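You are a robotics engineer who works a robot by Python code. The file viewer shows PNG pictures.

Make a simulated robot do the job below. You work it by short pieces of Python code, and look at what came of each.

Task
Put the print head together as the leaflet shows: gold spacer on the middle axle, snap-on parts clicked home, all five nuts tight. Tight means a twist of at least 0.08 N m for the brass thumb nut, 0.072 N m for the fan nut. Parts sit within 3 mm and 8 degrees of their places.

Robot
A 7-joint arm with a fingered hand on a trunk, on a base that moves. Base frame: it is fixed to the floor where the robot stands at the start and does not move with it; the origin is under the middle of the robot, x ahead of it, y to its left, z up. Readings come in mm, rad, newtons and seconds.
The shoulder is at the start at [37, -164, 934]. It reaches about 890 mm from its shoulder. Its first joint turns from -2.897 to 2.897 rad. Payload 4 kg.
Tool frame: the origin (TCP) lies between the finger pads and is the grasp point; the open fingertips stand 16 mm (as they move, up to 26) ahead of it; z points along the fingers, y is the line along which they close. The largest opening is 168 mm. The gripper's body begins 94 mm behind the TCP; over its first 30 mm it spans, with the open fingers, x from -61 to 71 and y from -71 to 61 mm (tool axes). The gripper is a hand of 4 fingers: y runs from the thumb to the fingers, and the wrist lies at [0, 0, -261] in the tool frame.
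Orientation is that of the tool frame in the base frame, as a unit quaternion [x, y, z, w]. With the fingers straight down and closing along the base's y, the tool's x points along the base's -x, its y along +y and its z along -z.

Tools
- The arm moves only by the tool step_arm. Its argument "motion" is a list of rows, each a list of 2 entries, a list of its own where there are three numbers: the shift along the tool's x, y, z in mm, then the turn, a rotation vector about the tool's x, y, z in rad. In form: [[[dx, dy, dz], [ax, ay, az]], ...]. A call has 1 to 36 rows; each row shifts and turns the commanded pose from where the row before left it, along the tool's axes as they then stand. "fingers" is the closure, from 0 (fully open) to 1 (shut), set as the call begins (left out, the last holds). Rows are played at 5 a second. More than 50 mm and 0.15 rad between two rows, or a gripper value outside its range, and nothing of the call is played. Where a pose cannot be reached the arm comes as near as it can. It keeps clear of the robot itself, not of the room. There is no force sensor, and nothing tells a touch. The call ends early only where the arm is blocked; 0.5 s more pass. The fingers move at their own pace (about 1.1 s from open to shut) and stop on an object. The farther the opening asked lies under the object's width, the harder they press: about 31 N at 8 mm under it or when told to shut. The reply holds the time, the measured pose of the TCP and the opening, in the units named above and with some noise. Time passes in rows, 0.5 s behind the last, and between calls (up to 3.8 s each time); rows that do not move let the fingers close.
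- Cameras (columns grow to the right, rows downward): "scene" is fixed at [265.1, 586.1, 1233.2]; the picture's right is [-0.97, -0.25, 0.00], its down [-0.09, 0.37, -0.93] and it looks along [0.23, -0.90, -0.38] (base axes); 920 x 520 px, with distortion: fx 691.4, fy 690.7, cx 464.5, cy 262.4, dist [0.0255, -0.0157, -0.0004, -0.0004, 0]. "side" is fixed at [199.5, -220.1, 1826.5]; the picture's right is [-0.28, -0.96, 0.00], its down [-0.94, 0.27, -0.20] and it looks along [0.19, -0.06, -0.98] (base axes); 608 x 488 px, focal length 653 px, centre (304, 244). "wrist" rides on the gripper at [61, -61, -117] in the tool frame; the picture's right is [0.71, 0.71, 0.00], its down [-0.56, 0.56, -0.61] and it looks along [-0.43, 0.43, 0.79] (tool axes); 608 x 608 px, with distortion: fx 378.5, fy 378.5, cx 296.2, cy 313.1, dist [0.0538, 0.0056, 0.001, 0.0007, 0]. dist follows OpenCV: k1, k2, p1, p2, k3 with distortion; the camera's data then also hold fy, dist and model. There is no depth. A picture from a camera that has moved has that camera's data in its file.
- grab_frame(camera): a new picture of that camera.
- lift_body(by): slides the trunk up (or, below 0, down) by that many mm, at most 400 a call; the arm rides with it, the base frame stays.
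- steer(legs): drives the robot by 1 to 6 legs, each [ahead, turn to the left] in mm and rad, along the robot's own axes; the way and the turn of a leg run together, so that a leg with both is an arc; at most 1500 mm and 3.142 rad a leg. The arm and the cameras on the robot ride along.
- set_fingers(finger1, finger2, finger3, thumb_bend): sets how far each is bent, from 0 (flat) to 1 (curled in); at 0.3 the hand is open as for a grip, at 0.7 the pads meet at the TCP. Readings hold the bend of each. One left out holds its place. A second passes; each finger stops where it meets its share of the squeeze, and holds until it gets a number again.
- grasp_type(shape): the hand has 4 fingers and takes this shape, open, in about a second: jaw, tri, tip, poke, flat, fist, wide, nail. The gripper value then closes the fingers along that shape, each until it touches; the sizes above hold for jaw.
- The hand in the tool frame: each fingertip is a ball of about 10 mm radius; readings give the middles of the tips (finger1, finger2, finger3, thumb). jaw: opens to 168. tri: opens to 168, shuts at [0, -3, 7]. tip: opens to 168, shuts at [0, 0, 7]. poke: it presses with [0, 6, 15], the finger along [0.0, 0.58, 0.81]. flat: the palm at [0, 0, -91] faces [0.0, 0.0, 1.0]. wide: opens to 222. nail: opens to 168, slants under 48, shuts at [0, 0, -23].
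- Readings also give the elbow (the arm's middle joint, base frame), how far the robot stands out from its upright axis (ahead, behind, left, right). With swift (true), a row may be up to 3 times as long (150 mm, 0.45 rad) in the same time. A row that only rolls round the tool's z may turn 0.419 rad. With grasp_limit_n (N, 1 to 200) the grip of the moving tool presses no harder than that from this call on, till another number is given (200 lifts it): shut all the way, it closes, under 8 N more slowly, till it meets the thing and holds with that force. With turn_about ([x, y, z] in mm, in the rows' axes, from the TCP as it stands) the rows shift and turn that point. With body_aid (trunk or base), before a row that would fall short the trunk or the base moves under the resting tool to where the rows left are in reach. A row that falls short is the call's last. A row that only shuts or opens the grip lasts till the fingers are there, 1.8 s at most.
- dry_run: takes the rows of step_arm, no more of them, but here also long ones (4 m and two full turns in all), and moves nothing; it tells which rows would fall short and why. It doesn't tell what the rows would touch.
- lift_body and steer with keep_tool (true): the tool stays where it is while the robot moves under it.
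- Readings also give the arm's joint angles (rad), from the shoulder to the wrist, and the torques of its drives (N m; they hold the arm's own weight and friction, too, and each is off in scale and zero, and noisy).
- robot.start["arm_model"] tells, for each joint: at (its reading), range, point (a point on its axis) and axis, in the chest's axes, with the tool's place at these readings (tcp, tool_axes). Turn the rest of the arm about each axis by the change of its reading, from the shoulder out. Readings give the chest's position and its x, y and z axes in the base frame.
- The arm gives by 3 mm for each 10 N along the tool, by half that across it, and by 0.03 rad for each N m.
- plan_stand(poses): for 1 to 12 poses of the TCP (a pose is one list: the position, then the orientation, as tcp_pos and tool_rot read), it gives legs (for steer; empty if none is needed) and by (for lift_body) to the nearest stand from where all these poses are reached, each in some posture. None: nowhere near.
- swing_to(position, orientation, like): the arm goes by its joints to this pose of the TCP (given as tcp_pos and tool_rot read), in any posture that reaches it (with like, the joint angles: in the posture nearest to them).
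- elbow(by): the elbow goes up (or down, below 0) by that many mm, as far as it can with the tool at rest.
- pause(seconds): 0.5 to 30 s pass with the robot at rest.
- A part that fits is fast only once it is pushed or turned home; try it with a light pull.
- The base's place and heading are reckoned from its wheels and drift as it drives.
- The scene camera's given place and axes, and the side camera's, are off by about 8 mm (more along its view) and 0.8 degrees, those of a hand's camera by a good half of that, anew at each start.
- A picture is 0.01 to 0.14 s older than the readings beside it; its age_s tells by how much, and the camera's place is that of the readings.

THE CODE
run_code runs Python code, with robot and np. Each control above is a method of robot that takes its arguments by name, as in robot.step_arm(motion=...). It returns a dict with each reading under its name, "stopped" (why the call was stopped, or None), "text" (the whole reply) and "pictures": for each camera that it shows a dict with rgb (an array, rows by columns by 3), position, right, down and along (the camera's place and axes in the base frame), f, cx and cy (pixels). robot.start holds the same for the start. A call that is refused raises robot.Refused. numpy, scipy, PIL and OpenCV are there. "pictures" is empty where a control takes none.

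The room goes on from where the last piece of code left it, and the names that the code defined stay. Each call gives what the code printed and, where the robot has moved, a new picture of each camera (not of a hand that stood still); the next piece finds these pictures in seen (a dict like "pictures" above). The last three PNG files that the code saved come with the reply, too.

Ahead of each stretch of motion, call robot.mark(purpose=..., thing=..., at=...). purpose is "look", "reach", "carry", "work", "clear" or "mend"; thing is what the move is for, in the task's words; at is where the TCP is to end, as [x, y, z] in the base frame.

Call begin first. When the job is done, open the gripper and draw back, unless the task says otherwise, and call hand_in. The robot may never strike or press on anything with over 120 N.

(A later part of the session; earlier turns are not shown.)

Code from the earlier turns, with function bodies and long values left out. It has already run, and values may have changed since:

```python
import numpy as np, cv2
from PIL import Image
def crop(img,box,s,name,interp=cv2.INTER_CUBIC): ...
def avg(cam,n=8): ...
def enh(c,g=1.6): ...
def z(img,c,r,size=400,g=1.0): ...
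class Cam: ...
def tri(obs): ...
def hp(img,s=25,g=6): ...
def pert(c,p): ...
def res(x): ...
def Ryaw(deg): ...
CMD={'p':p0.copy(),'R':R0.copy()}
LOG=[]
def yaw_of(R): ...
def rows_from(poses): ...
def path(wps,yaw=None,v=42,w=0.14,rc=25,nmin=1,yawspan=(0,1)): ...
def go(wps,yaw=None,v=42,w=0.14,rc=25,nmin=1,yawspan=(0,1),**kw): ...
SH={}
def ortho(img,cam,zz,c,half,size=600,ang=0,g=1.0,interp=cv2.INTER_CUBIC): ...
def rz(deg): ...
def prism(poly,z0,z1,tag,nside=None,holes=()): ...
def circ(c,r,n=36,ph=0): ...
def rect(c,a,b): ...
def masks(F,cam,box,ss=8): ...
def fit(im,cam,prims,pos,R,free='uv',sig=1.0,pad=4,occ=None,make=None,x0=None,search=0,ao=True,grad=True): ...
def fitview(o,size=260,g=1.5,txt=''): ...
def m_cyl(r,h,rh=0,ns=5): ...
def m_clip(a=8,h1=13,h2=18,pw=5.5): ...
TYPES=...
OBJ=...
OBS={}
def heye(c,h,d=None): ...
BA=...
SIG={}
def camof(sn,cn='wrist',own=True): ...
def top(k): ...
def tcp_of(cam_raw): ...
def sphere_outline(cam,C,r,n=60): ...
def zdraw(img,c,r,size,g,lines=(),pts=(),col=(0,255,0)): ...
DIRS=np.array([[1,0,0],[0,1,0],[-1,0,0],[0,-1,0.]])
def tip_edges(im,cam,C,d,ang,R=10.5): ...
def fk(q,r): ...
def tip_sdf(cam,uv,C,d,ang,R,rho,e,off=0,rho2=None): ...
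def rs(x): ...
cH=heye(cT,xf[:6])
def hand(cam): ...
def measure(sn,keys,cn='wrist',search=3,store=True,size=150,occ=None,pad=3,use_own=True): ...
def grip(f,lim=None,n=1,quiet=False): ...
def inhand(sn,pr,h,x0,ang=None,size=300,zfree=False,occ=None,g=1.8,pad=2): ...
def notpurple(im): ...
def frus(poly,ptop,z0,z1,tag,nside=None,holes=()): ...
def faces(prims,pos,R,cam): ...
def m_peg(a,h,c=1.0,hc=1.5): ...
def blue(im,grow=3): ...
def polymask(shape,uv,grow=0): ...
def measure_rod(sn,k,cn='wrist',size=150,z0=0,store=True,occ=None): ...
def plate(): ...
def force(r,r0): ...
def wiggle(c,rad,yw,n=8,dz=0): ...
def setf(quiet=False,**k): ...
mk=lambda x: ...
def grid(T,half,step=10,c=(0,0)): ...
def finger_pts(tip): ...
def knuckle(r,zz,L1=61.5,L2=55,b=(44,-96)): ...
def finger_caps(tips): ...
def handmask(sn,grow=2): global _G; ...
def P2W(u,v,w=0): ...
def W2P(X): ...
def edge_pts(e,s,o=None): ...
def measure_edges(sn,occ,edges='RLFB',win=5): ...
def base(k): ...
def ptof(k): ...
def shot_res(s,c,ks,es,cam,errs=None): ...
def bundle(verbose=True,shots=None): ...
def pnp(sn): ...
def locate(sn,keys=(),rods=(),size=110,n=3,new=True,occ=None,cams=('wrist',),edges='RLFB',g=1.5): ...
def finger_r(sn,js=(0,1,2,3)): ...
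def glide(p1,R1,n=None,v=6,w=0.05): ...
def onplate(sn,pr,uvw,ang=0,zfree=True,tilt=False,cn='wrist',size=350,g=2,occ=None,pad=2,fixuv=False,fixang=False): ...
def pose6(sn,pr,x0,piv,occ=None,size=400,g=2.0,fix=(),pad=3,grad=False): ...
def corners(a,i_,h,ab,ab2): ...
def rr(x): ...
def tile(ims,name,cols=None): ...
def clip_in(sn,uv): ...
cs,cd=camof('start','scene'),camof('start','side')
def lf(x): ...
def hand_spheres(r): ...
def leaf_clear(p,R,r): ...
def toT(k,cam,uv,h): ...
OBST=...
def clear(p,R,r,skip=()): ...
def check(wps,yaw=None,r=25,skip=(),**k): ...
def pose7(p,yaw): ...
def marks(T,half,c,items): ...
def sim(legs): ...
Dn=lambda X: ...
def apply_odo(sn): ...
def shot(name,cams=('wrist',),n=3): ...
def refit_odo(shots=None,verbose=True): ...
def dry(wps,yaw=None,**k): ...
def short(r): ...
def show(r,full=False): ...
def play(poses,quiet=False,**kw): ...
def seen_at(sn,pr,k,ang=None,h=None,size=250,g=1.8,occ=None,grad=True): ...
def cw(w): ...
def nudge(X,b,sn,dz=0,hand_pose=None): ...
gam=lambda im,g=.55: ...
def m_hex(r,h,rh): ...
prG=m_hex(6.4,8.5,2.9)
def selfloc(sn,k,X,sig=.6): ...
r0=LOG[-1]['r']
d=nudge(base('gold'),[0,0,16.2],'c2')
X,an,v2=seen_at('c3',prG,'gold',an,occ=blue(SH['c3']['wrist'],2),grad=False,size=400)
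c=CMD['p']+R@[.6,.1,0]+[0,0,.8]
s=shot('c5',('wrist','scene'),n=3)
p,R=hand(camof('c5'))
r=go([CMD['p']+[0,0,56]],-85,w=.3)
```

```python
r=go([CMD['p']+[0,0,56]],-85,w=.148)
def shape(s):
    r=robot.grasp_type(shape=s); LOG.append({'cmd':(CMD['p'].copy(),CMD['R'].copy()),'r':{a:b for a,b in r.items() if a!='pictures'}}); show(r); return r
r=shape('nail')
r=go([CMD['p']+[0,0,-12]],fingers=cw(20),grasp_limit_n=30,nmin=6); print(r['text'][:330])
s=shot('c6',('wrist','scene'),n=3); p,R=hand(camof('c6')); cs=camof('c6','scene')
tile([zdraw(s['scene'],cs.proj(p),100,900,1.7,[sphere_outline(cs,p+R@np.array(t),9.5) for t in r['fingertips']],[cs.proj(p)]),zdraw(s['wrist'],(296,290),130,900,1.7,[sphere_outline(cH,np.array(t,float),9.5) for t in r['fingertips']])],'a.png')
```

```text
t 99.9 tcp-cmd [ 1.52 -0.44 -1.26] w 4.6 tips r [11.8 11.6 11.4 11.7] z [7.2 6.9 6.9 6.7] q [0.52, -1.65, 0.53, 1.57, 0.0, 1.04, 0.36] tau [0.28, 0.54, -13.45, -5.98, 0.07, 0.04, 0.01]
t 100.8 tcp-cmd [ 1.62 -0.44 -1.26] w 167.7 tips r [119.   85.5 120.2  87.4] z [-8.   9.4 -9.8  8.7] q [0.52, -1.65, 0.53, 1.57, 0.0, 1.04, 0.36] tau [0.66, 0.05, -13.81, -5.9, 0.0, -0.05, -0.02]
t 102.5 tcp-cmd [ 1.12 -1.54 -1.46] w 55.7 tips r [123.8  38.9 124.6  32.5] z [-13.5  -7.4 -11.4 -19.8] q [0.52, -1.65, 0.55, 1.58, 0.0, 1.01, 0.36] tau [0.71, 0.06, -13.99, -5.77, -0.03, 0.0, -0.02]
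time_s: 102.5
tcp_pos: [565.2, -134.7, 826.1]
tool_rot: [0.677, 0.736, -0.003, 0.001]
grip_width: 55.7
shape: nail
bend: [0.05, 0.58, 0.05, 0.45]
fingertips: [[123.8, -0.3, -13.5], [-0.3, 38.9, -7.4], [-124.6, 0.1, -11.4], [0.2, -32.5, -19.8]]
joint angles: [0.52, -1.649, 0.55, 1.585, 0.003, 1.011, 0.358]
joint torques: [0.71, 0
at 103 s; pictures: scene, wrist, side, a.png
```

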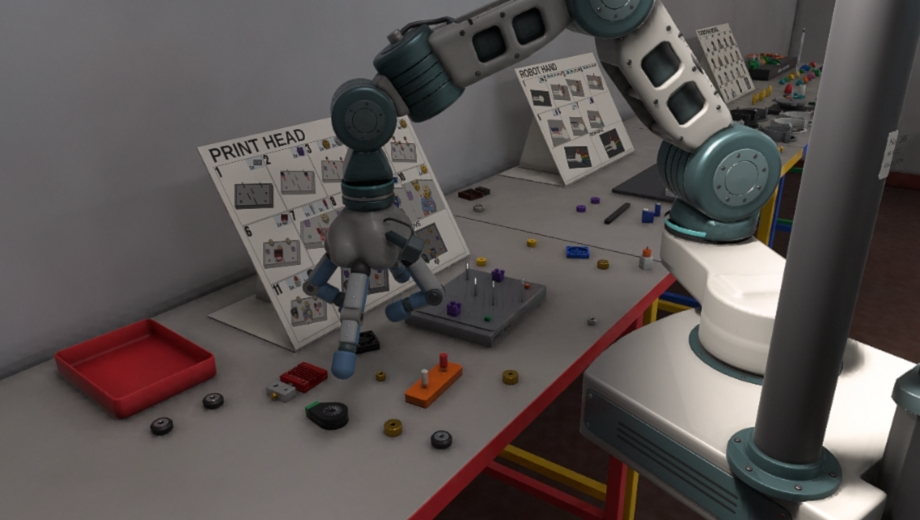

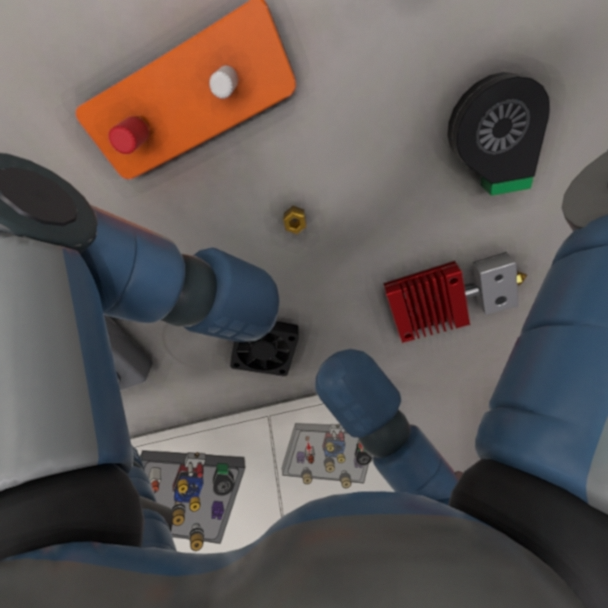

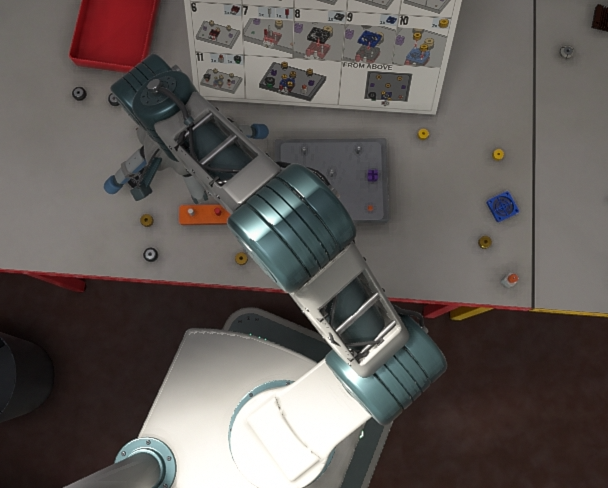

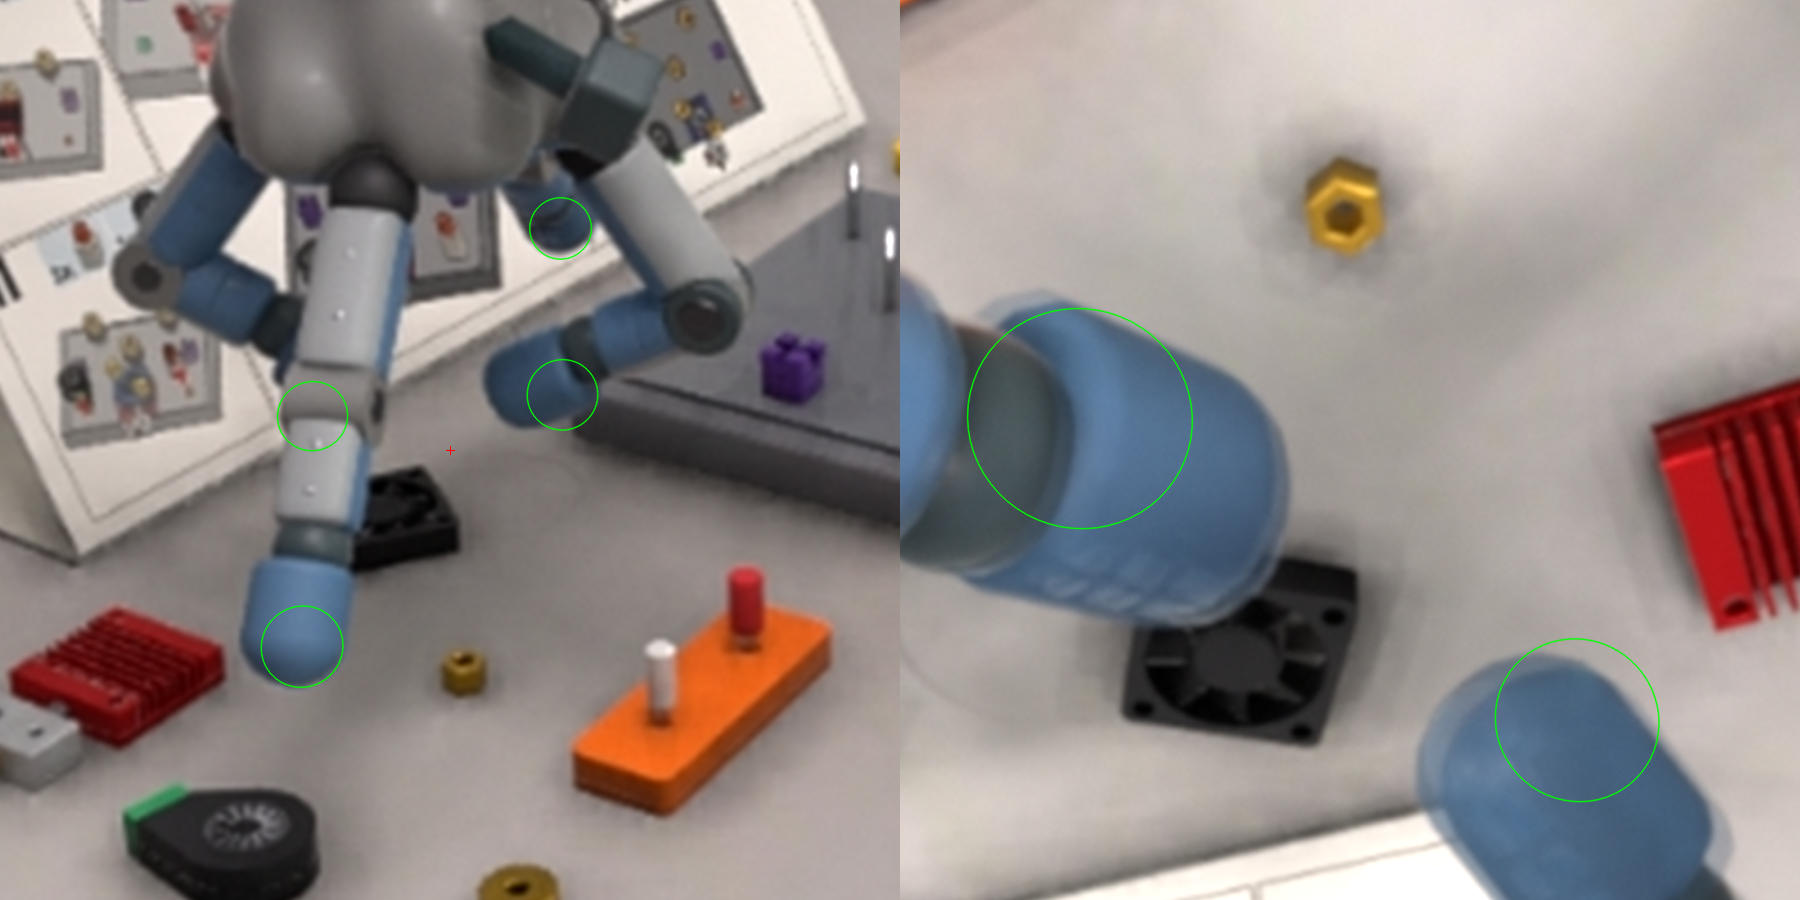

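```python
def wait(t=0.5,quiet=False):
    r=robot.pause(seconds=t); LOG.append({'cmd':(CMD['p'].copy(),CMD['R'].copy()),'r':{a:b for a,b in r.items() if a!='pictures'}})
    if not quiet: show(r)
    return r
r=wait(1.0); print(r['fingertips'],r['bend'])
s=shot('c6',('wrist','scene'),n=3); p,R=hand(camof('c6')); cs=camof('c6','scene')
tile([zdraw(s['scene'],cs.proj(p),100,800,1.7,[sphere_outline(cs,p+R@np.array(t),9.5) for t in r['fingertips']],[cs.proj(p)]),zdraw(s['wrist'],(296,320),130,800,1.7,[sphere_outline(cH,np.array(t,float),9.5) for t in r['fingertips']])],'a.png')
```

```text
t 104.0 tcp-cmd [ 1.22 -1.44 -1.36] w 20.4 tips r [123.8  18.8 124.2  20.7] z [-13.5 -24.5 -12.8 -24.4] q [0.52, -1.65, 0.55, 1.58, 0.0, 1.01, 0.36] tau [0.63, 0.06, -13.73, -5.7, 0.02, -0.04, -0.01]
[[123.8, -0.3, -13.5], [-0.2, 18.8, -24.5], [-124.2, 0.5, -12.8], [-0.1, -20.7, -24.4]] [0.04, 0.73, 0.05, 0.5]
at 104 s; pictures: scene, wrist, side, a.png
```

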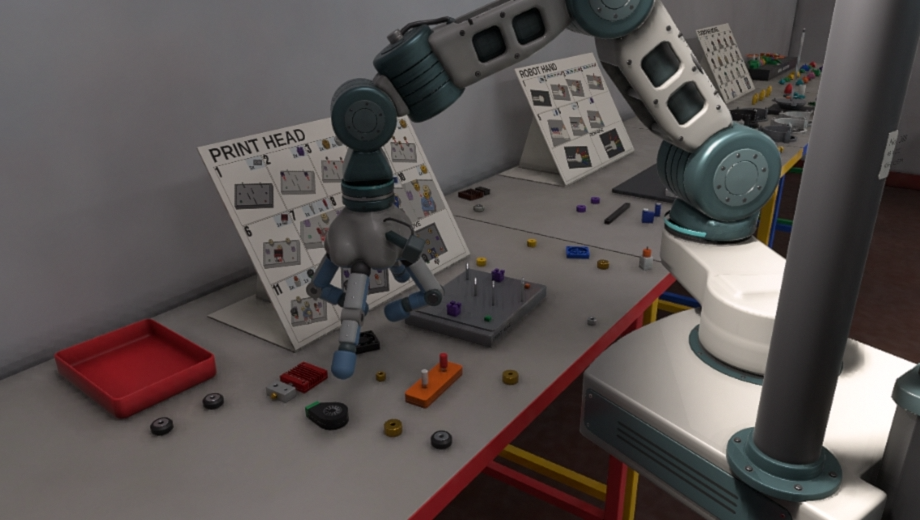

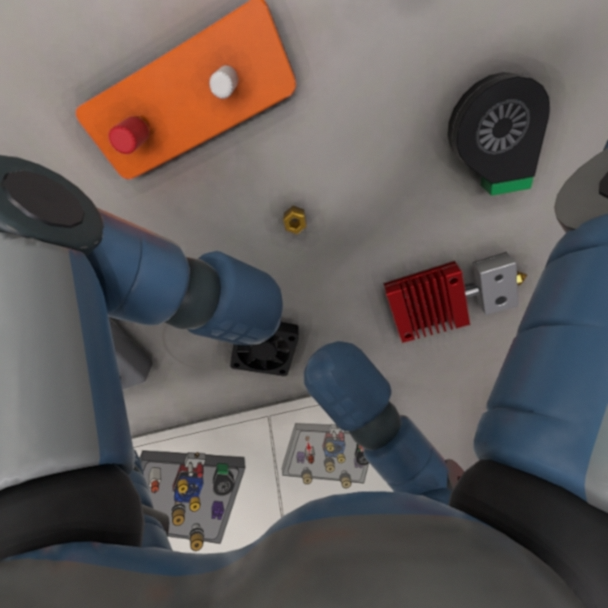

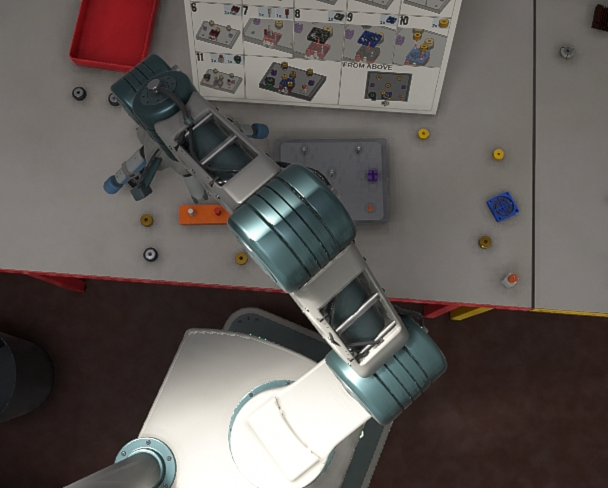

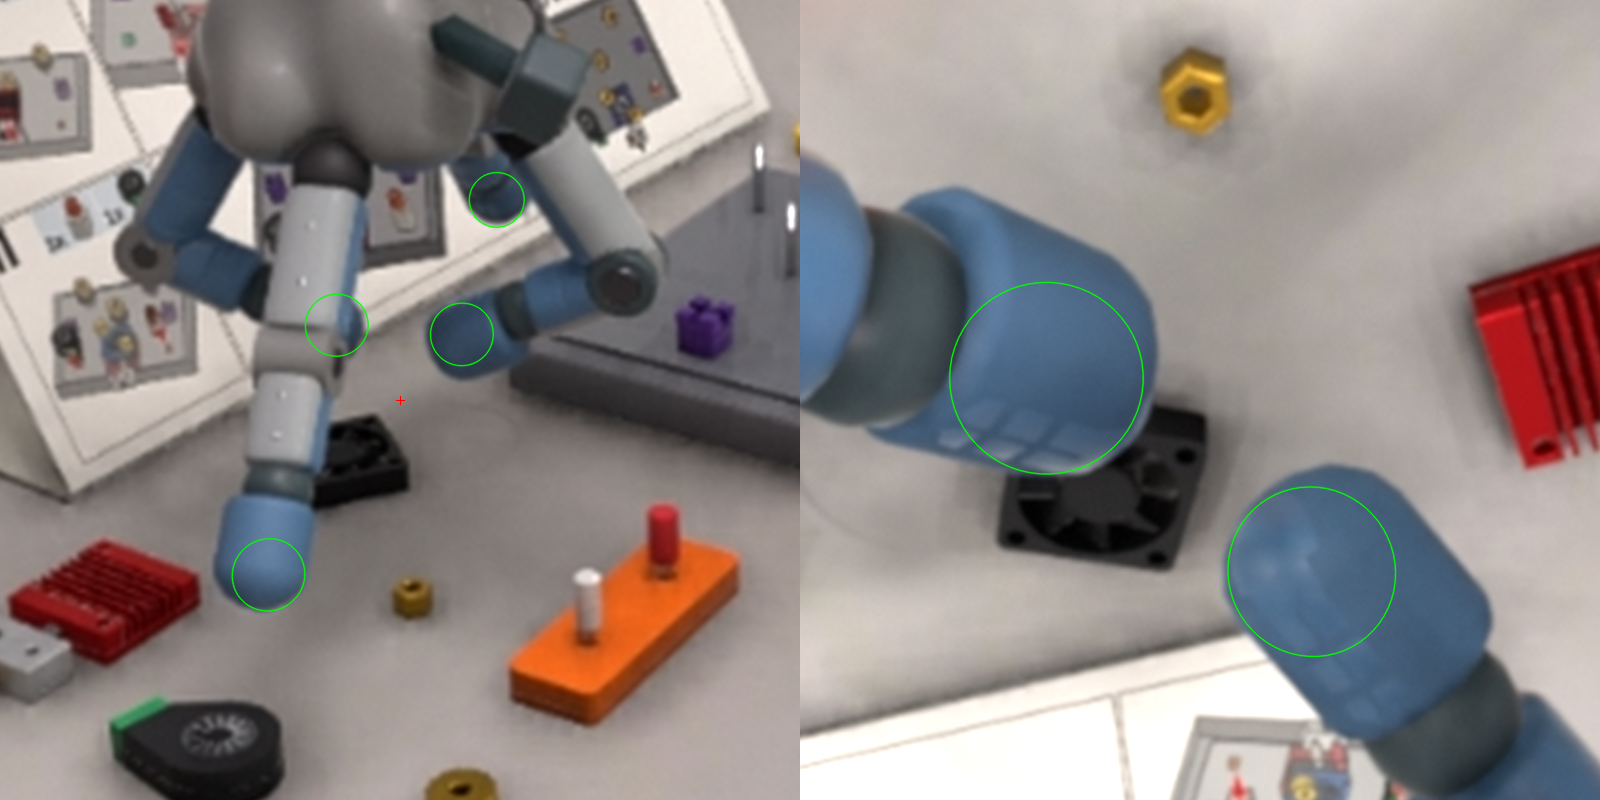

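```python
p,R,V=locate('c6',['bn2'],[],edges='',new=False); X,an,v=seen_at('c6',prG,'gold',95,grad=False)
def pick(sn,uv,h): return camof(sn).onz(np.array(uv,float),BA['zt']+h)[...,:2]
print('red',tri([(camof('c6'),(126.5,135)),(camof('c1'),(323.5,70)),(camof('c2'),(483,116))]),'white',tri([(camof('c6'),(222.5,82)),(camof('c1'),(378,120.5))]))
print('holder',pick('c1',[(311,13),(279,64),(381,153.5),(413,114.5)],12))
w=SH['c6']['wrist']; cam=camof('c6'); w1_=SH['c1']['wrist']
T=ortho(w1_,camof('c1'),BA['zt']+11,(570,-130),150,900,0,1.5); T=np.ascontiguousarray(T)
for k in range(420,721,20): y=int(450-(k-570)*3); cv2.line(T,(0,y),(12,y),(0,255,0)); cv2.putText(T,str(k),(14,y+4),0,.4,(0,255,0))
for k in range(-280,21,20): x=int(450-(k+130)*3); cv2.line(T,(x,0),(x,12),(0,255,0)); cv2.putText(T,str(k),(x-14,24),0,.4,(0,255,0))
cv2.circle(T,(int(450-(X[1]+130)*3),int(450-(X[0]-570)*3)),126*3,(255,255,0)); cv2.circle(T,(int(450-(X[1]+130)*3),int(450-(X[0]-570)*3)),73*3,(255,255,0))
Image.fromarray(T).save('a.png')
```

```text
c6 hand [ 565.32 -131.51  824.36] +- [0.72 0.72 0.71] off [ 1.24  1.65 -3.2 ] yaw -85.05 rot err [-2.58  1.28 -0.95] d [0. 0. 0.]
    {}
c6 gold at [ 564.17 -130.98  748.47] moved [-1.07  1.75] yaw 93.92058789836963 in hand [ 0.81 -0.99 75.89] rms 7.0
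red (array([ 486.51, -151.22,  780.33]), array([-2.6 , -0.1 ,  3.25, -1.23, -2.15,  0.91])) white (array([ 498.92, -109.21,  780.31]), array([ 0.41,  0.68,  0.97, -1.11]))
holder [[ 467.07 -168.78]
 [ 496.51 -178.3 ]
 [ 520.06  -91.85]
 [ 490.69  -84.04]]
at 104 s; pictures: a.png
```

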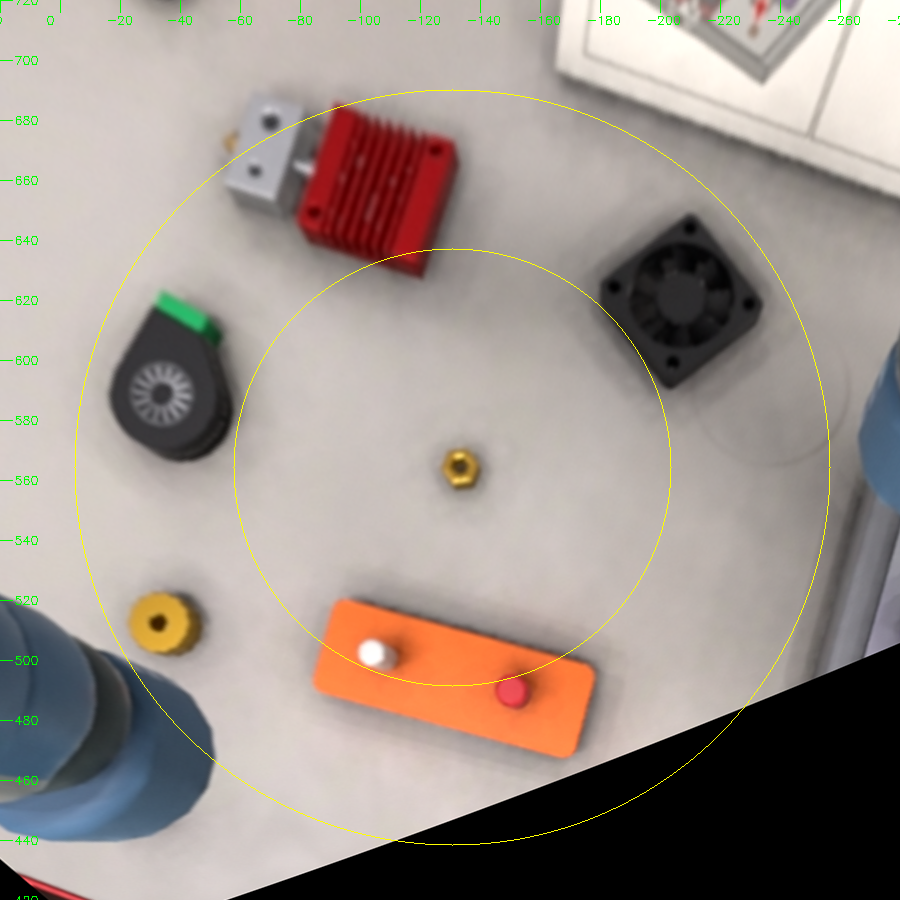

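```python
BA['xy']['red']=np.array([486.8,-151.5]); BA['xy']['white']=np.array([499.2,-109.5]); OBST['red']=(4.6,32); OBST['white']=(3.8,32)
for k in ('hot','fan','blower'): OBST.pop(k)
POLY={'holder':([(467,-168.8),(496.5,-178.3),(520,-91.9),(490.7,-84)],12),'sink':([(629,-121),(672,-133),(686,-92),(644,-80)],13),'block':([(650,-75),(684,-83),(689,-64),(657,-56)],14),
 'fan':([(591,-203),(619,-234),(649,-211),(621,-180)],10),'blower':([(568,-45),(580,-56),(612,-51),(623,-34),(590,-17),(575,-22)],14)}
def tips_of(r):
    if np.ndim(r)==2: return r
    return [d*r+[0,0,7] for d in DIRS]
def nail_tips(w): return np.array([[124,0,-13],[0,w/2+9.5,-24.5],[-124,0,-13],[0,-w/2-9.5,-24.5]])
def hand_spheres(r):
    S=[]
    for A,B,rad in finger_caps(tips_of(r)):
        if rad==14.5: rad=12.5
        for t in np.linspace(0,1,max(1,int(np.linalg.norm(B-A)/4))): S.append([*(A+(B-A)*t),rad])
    for d in DIRS: S+=[[*(d*36+[0,0,-112]),27]]
    S+=[[0,0,-130,45],[0,0,-170,42],[0,0,-215,50],[0,0,-261,75],[66,-66,-124,26],[45,-45,-140,18]]
    return np.array(S)
def pdist(P,X):
    P=np.array(P,np.float32).reshape(-1,1,2); return np.array([max(0,-cv2.pointPolygonTest(P,(float(x),float(y)),True)) for x,y in X[:,:2]])
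def clear(p,R,r,skip=(),n=3):
    S=hand_spheres(r); X=S[:,:3]@R.T+p; out=[(leaf_clear(p,R,r)[0],'leaflet')]
    for k,(rad,h) in OBST.items():
        if k in skip: continue
        b=base(k); dr=np.maximum(np.linalg.norm(X[:,:2]-b[:2],axis=1)-rad,0); dz=np.maximum(X[:,2]-b[2]-h,0); out.append(((np.hypot(dr,dz)-S[:,3]).min(),k))
    for k,(P_,h) in POLY.items():
        if k in skip or np.linalg.norm(np.mean(P_,0)-p[:2])>220: continue
        out.append(((np.hypot(pdist(P_,X),np.maximum(X[:,2]-BA['zt']-h,0))-S[:,3]).min(),k))
    q=W2P(X)
    for nm,a,b,c0,h in (('jig',95,70,-8,-3),('plate',85,67.7,-9.2,0)):
        if nm in skip: continue
        dr=np.hypot(np.maximum(np.abs(q[:,0])-a,0),np.maximum(np.abs(q[:,1]-c0)-b,0)); out.append(((np.hypot(dr,np.maximum(q[:,2]-h,0))-S[:,3]).min(),nm))
    return sorted((round(float(a),1),b) for a,b in out)[:n]
print(knuckle(19.7,-24.5),knuckle(124,-13))
T_=nail_tips(20); T_[[0,2],0]*=128/124; T_[[0,2],2]=-20
for ya in range(-180,0,5):
    c_=clear(base('gold')+[0,0,-11],Ryaw(ya),T_,['gold'])
    if c_[0][0]>-2: print(ya,c_)
```

```text
[ 72.08 -41.28] [ 92.33 -57.97]
-180 [(5.1, 'sink'), (8.1, 'blower'), (18.8, 'red')]
-175 [(1.7, 'sink'), (11.2, 'blower'), (15.1, 'fan')]
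-135 [(0.6, 'block'), (3.0, 'holder'), (7.2, 'fan')]
-130 [(2.1, 'holder'), (4.8, 'jig'), (7.2, 'fan')]
-125 [(0.6, 'jig'), (1.5, 'holder'), (2.4, 'white')]
-90 [(-1.8, 'jig'), (1.2, 'holder'), (2.3, 'red')]
-55 [(-0.0, 'bn2'), (1.9, 'fan'), (7.0, 'holder')]
-50 [(1.9, 'fan'), (6.3, 'wh3'), (7.6, 'bn2')]
-45 [(1.1, 'fan'), (2.6, 'wh3'), (13.1, 'holder')]
-40 [(2.2, 'fan'), (4.3, 'wh3'), (11.2, 'leaflet')]
-35 [(8.3, 'leaflet'), (9.1, 'fan'), (10.6, 'wh3')]
-30 [(6.3, 'leaflet'), (10.9, 'blower'), (18.0, 'fan')]
-25 [(5.1, 'leaflet'), (8.3, 'blower'), (19.4, 'white')]
-20 [(4.7, 'leaflet'), (6.3, 'blower'), (18.7, 'white')]
-15 [(5.0, 'blower'), (5.2, 'leaflet'), (19.1, 'white')]
-10 [(4.4, 'blower'), (8.0, 'leaflet'), (14.3, 'sink')]
-5 [(5.8, 'blower'), (8.1, 'sink'), (15.7, 'leaflet')]
at 104 s; pictures: none, as the robot has not moved
```

```python
OFF=np.array([1.2,1.2,-2.4]); t=base('gold')+[0,0,1]-OFF; wp=[t+[0,0,45],t]
print(check(wp,-30,nail_tips(20),['gold'],yawspan=(0,.45),rc=10))
robot.mark(purpose='reach',thing='gold spacer',at=[565,-133,738])
r=go([t+[0,0,50]],-30,w=.148,quiet=True); r=go([t],v=16); r0=r
p,R,V=locate('c7',['bn2','bn1'],[],edges='L',n=3,cams=('wrist','scene')); X,an,v2=seen_at('c7',prG,'gold',94,occ=blue(SH['c7']['wrist'],2),grad=False,size=400); p,R=selfloc('c7','gold',X)
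tile([v2,z(SH['c7']['scene'],cs.proj(p+[0,0,20]),105,800,1.8)],'a.png')
```

```text
[(12.2, 'leaflet'), (17.7, 'fan'), (20.2, 'blower'), (20.9, 'holder')]
t 107.6 tcp-cmd [ 0.86 -1.17 -1.57] w 20.4 tips r [123.8  18.8 124.2  20.7] z [-13.5 -24.5 -12.8 -24.4] q [0.56, -1.69, 0.74, 1.59, 0.0, 0.82, -0.6] tau [1.01, -0.23, -15.11, -4.86, 0.11, -0.08, -0.01]
c7 hand [ 564.99 -131.9   749.01] +- [0.72 0.73 0.71] off [ 0.95  2.04 -2.86] yaw -29.99 rot err [-4.76  4.65  0.1 ] d [0. 0. 0.]
    {}
c7 gold at [ 564.61 -131.19  748.47] moved [-0.64  1.54] yaw 93.70525163184077 in hand [0.68 0.42 0.54] rms 5.8
  ->hand [ 565.49 -133.32  749.11] off [ 1.45  0.61 -2.77] part in hand [0.51 0.39 0.63]
at 108 s; pictures: scene, wrist, side, a.png
```

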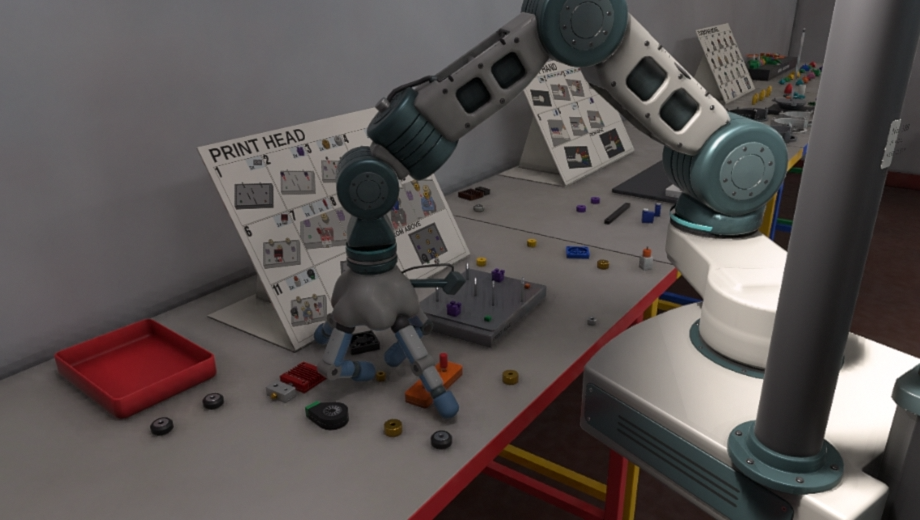

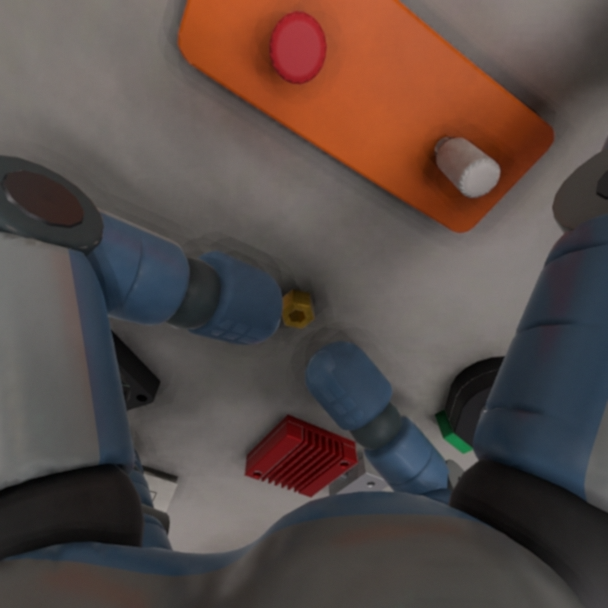

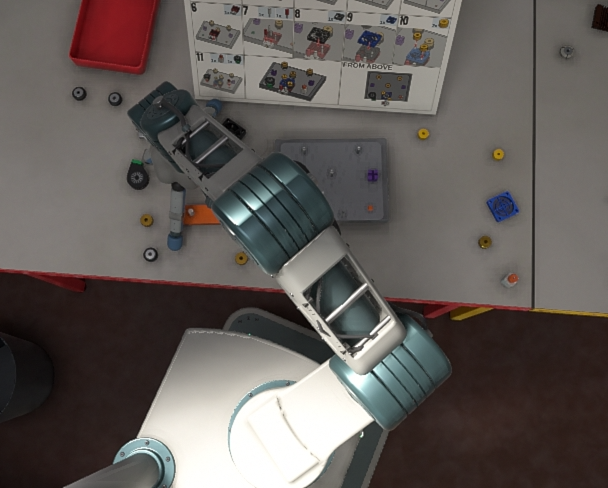

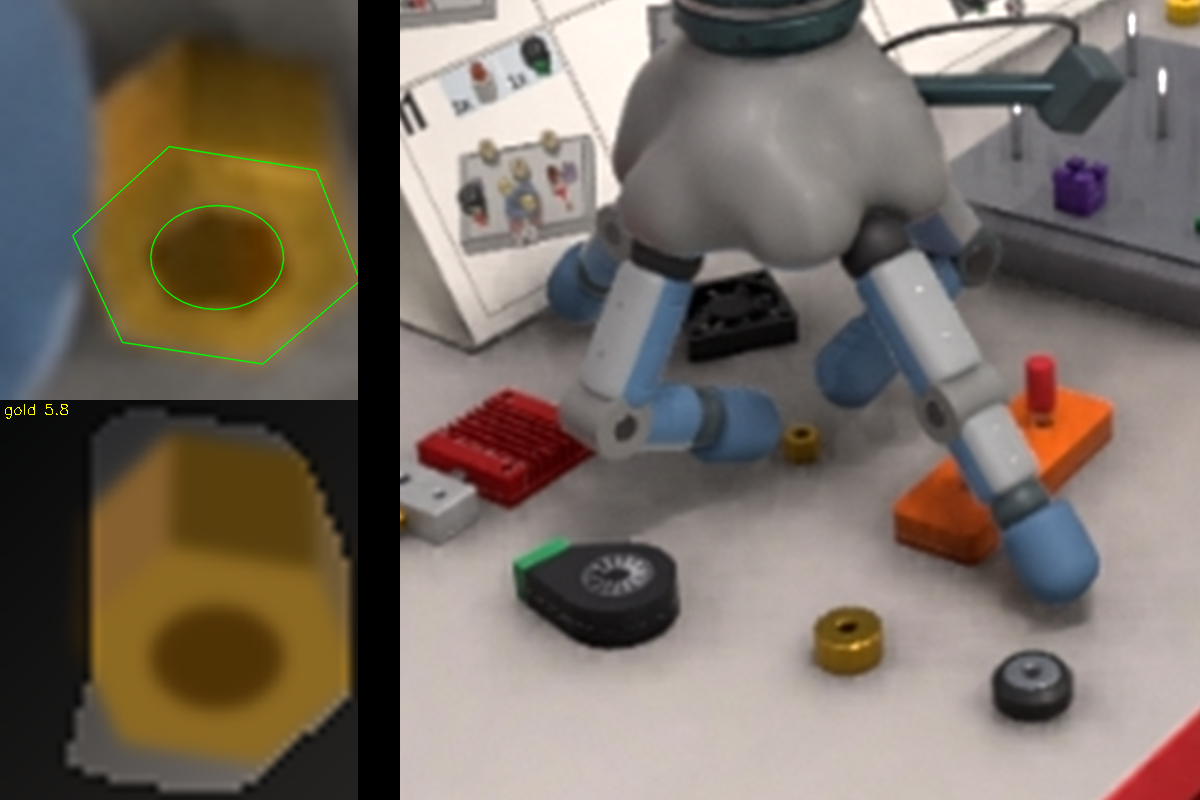

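```python
prG=m_hex(6.1,8.5,2.9); TYPES['gold']=(prG,8.5)
c=CMD['p']+R@[.4,.6,0]
r=play([(c+[0,0,-k],CMD['R']) for k in (2.5,5,7,8.5)],grasp_limit_n=5); print('F',force(r,r0),r['fingertips'])
p,R,V=locate('c8',[],[],edges='',n=2); X,an,v2=seen_at('c8',prG,'gold',94,occ=blue(SH['c8']['wrist'],2),grad=False,size=400); p,R=selfloc('c8','gold',X)
```

```text
t 108.6 tcp-cmd [ 1.1  -2.08  0.83] w 20.4 tips r [126.7  18.8 124.8  20.7] z [-16.1 -24.5 -13.8 -24.4] q [0.56, -1.69, 0.75, 1.59, 0.01, 0.8, -0.6] tau [0.96, -0.38, -12.93, -3.6, 0.11, -0.12, 0.03]
F [ 0.23 -0.14  5.  ] [[126.7, 0.4, -16.1], [-0.2, 18.8, -24.5], [-124.8, 0.4, -13.8], [-0.1, -20.7, -24.4]]
c8 hand [ 564.59 -132.08  741.91] +- [0.72 0.73 0.71] off [ 0.59  1.13 -1.46] yaw -30.08 rot err [-6.08  0.7  -1.47] d [0. 0. 0.]
    {}
c8 gold at [ 563.86 -131.41  748.47] moved [-1.39  1.33] yaw 93.40864163635774 in hand [ 0.96  0.18 -6.57] rms 5.6
  ->hand [ 565.48 -133.4   742.36] off [ 1.49 -0.19 -1.01] part in hand [ 0.52  0.42 -6.11]
at 109 s; pictures: scene, wrist, side
```

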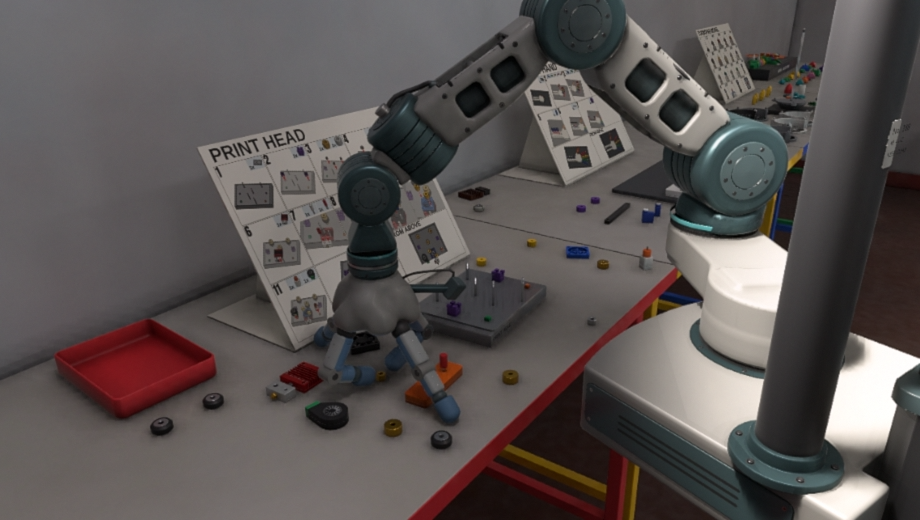

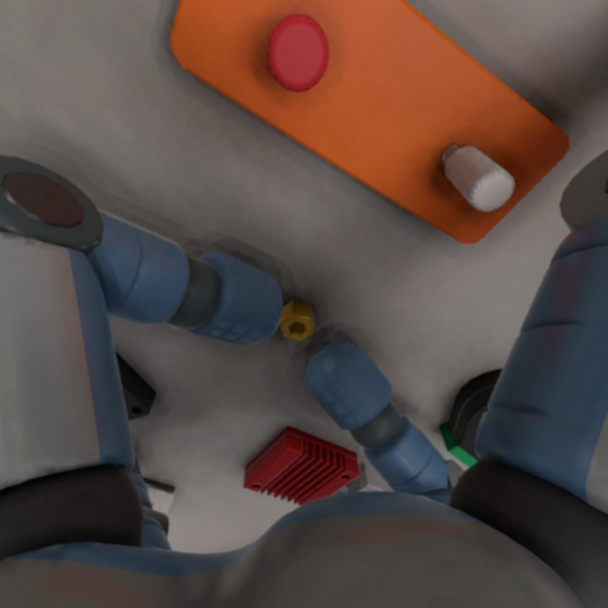

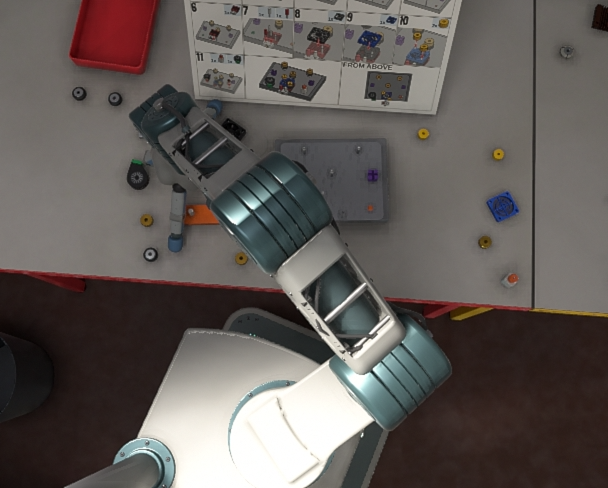

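```python
c=CMD['p'].copy()
r=play([(c+[0,0,-k],CMD['R']) for k in (3,6,8,9)]); print('F',force(r,r0),r['fingertips'])
p,R,V=locate('c9',[],[],edges='',n=2); X,an,v2=seen_at('c9',prG,'gold',94,occ=blue(SH['c9']['wrist'],2),grad=False,size=400); p,R=selfloc('c9','gold',X)
```

```text
t 109.8 tcp-cmd [ 1.2  -2.28  5.43] w 20.4 tips r [127.8  18.8 128.3  20.7] z [-17.4 -24.5 -16.  -24.4] q [0.56, -1.69, 0.76, 1.59, 0.0, 0.79, -0.61] tau [0.3, 0.39, -6.61, -1.79, 0.03, -0.57, 0.01]
F [-3.54 -1.11 21.53] [[127.8, -0.4, -17.4], [-0.2, 18.8, -24.5], [-128.3, 0.4, -16.0], [-0.1, -20.7, -24.4]]
c9 hand [ 565.73 -132.72  739.05] +- [0.72 0.73 0.71] off [1.73 0.5  4.69] yaw -30.09 rot err [-1.18 -2.15 -1.58] d [0. 0. 0.]
    {}
c9 gold at [ 564.71 -132.05  748.47] moved [-0.53  0.69] yaw 92.49866135878018 in hand [ 1.19  0.08 -9.42] rms 6.2
  ->hand [ 566.09 -133.39  739.2 ] off [ 2.09 -0.18  4.84] part in hand [ 1.04  0.15 -9.27]
at 110 s; pictures: scene, wrist, side
```

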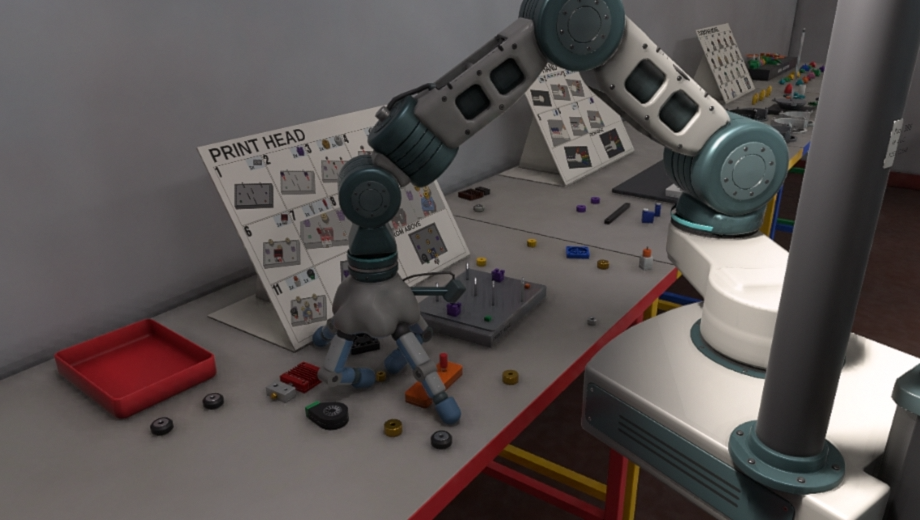

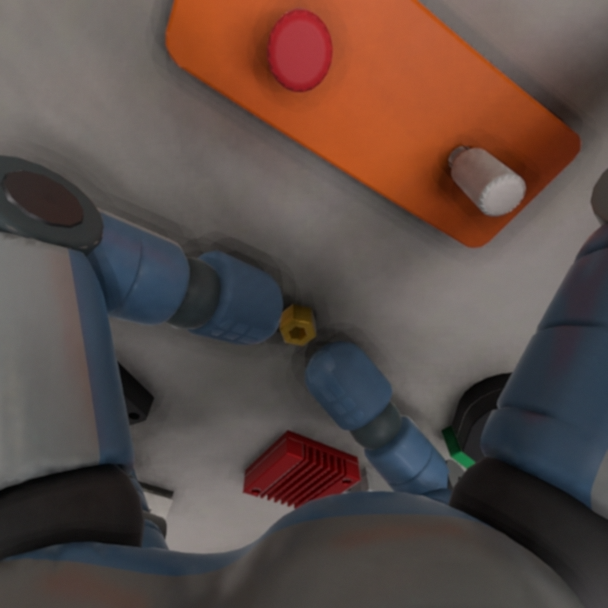

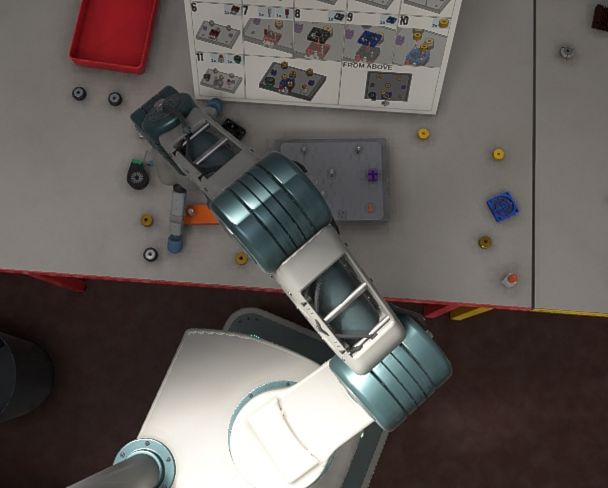

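```python
r=grip(1.0,5); print('F',force(r,r0)); shot('c10',n=2)
robot.mark(purpose='carry',thing='gold spacer',at=[494,-351,785]); c=CMD['p'].copy()
r=play([(c+[0,0,k],CMD['R']) for k in (6,13,20,26)]); s=shot('c11',('wrist','scene'),n=3); p,R=hand(camof('c11'))
tile([z(SH[k]['wrist'],(297,330),45,480,2.2) for k in ('c9','c10','c11')]+[z(s['scene'],cs.proj(base('gold')+[0,0,12]),30,480,2)],'a.png')
```

```text
t 111.1 tcp-cmd [ 1.7  -2.28  4.93] w 8.0 tips r [128.5  11.3 127.8  13.2] z [-18.3 -24.9 -17.3 -23.8] q [0.56, -1.68, 0.76, 1.59, 0.0, 0.79, -0.61] tau [0.41, -1.06, -8.03, -1.26, -0.23, -0.35, 0.0]
F [ 0.14 -1.62 16.64]
t 112.4 tcp-cmd [ 0.2  -0.58 -2.77] w 5.6 tips r [112.   12.4 109.7  11.6] z [ -2.4 -23.5  -2.8 -23.2] q [0.56, -1.68, 0.72, 1.6, 0.0, 0.83, -0.6] tau [0.31, 0.27, -14.73, -5.1, -0.02, 0.07, -0.01]
at 112 s; pictures: scene, wrist, side, a.png
```

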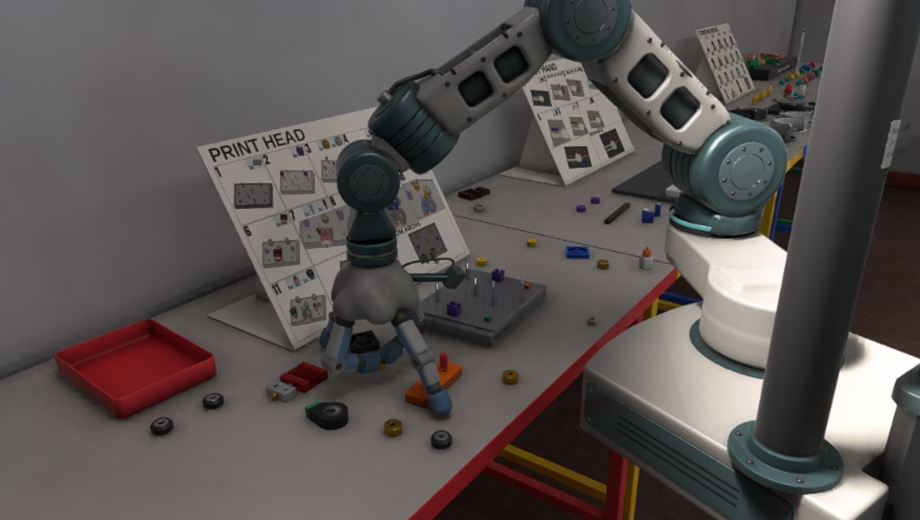

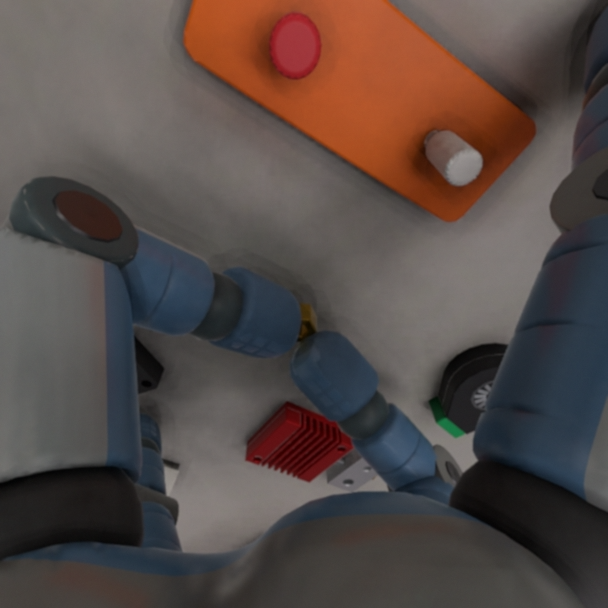

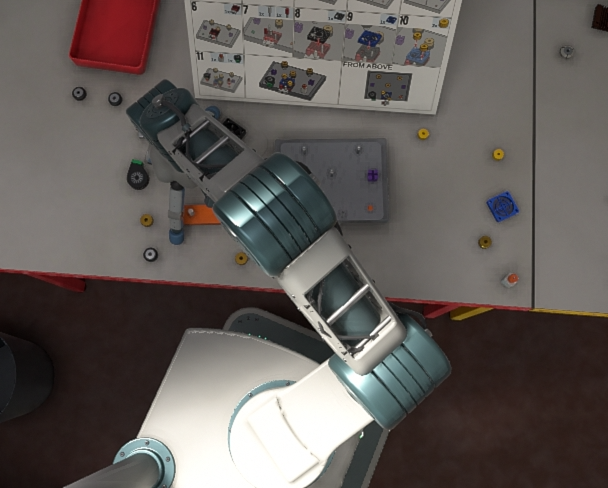

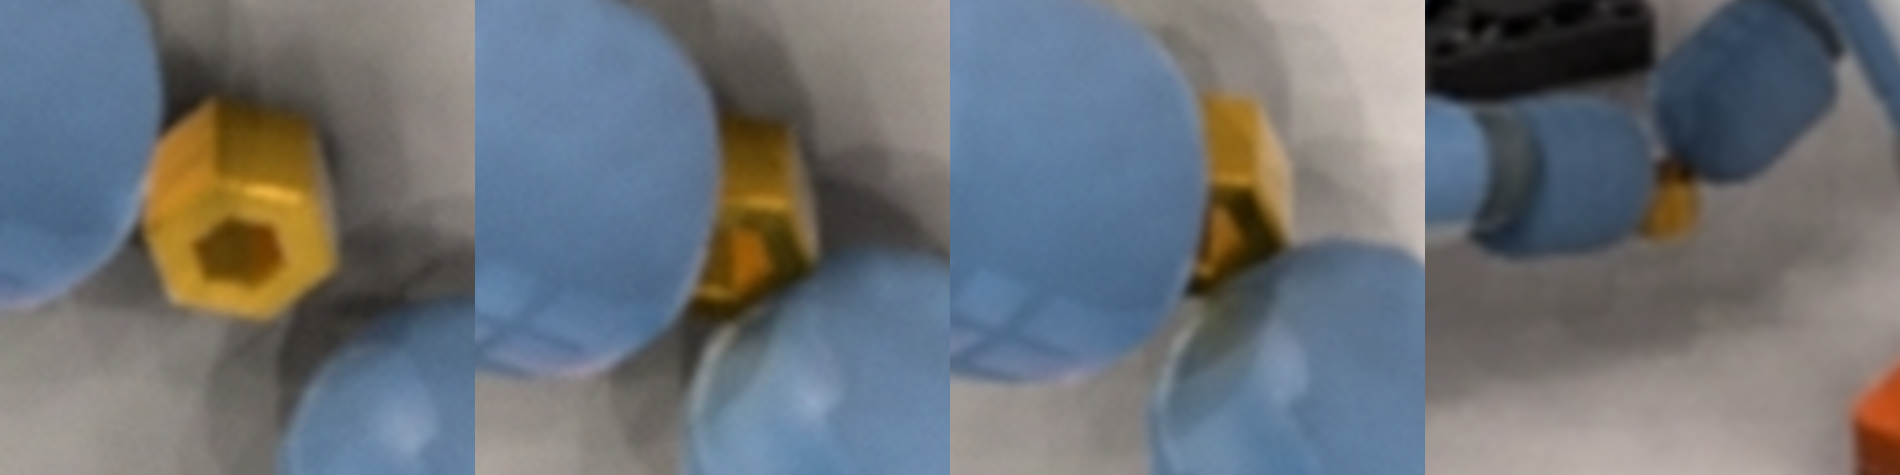

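```python
c=CMD['p'].copy()
r=play([(c+[0,0,k],CMD['R']) for k in (8,20,34,46,54)]); s=shot('c12',('wrist','scene'),n=3); p,R=hand(camof('c12'))
tile([z(SH[k]['wrist'],(297,330),45,480,2.2) for k in ('c11','c12')]+[z(s['scene'],cs.proj(p+[0,0,12]),30,480,2)],'a.png')
```

```text
t 113.8 tcp-cmd [ 0.6  -2.18 -1.27] w 4.9 tips r [103.   10.9 101.7  10.9] z [  1.7 -24.4   2.4 -23.4] q [0.57, -1.7, 0.61, 1.57, 0.0, 0.96, -0.61] tau [0.58, -0.19, -14.07, -5.59, 0.08, 0.04, 0.01]
at 114 s; pictures: scene, wrist, side, a.png
```

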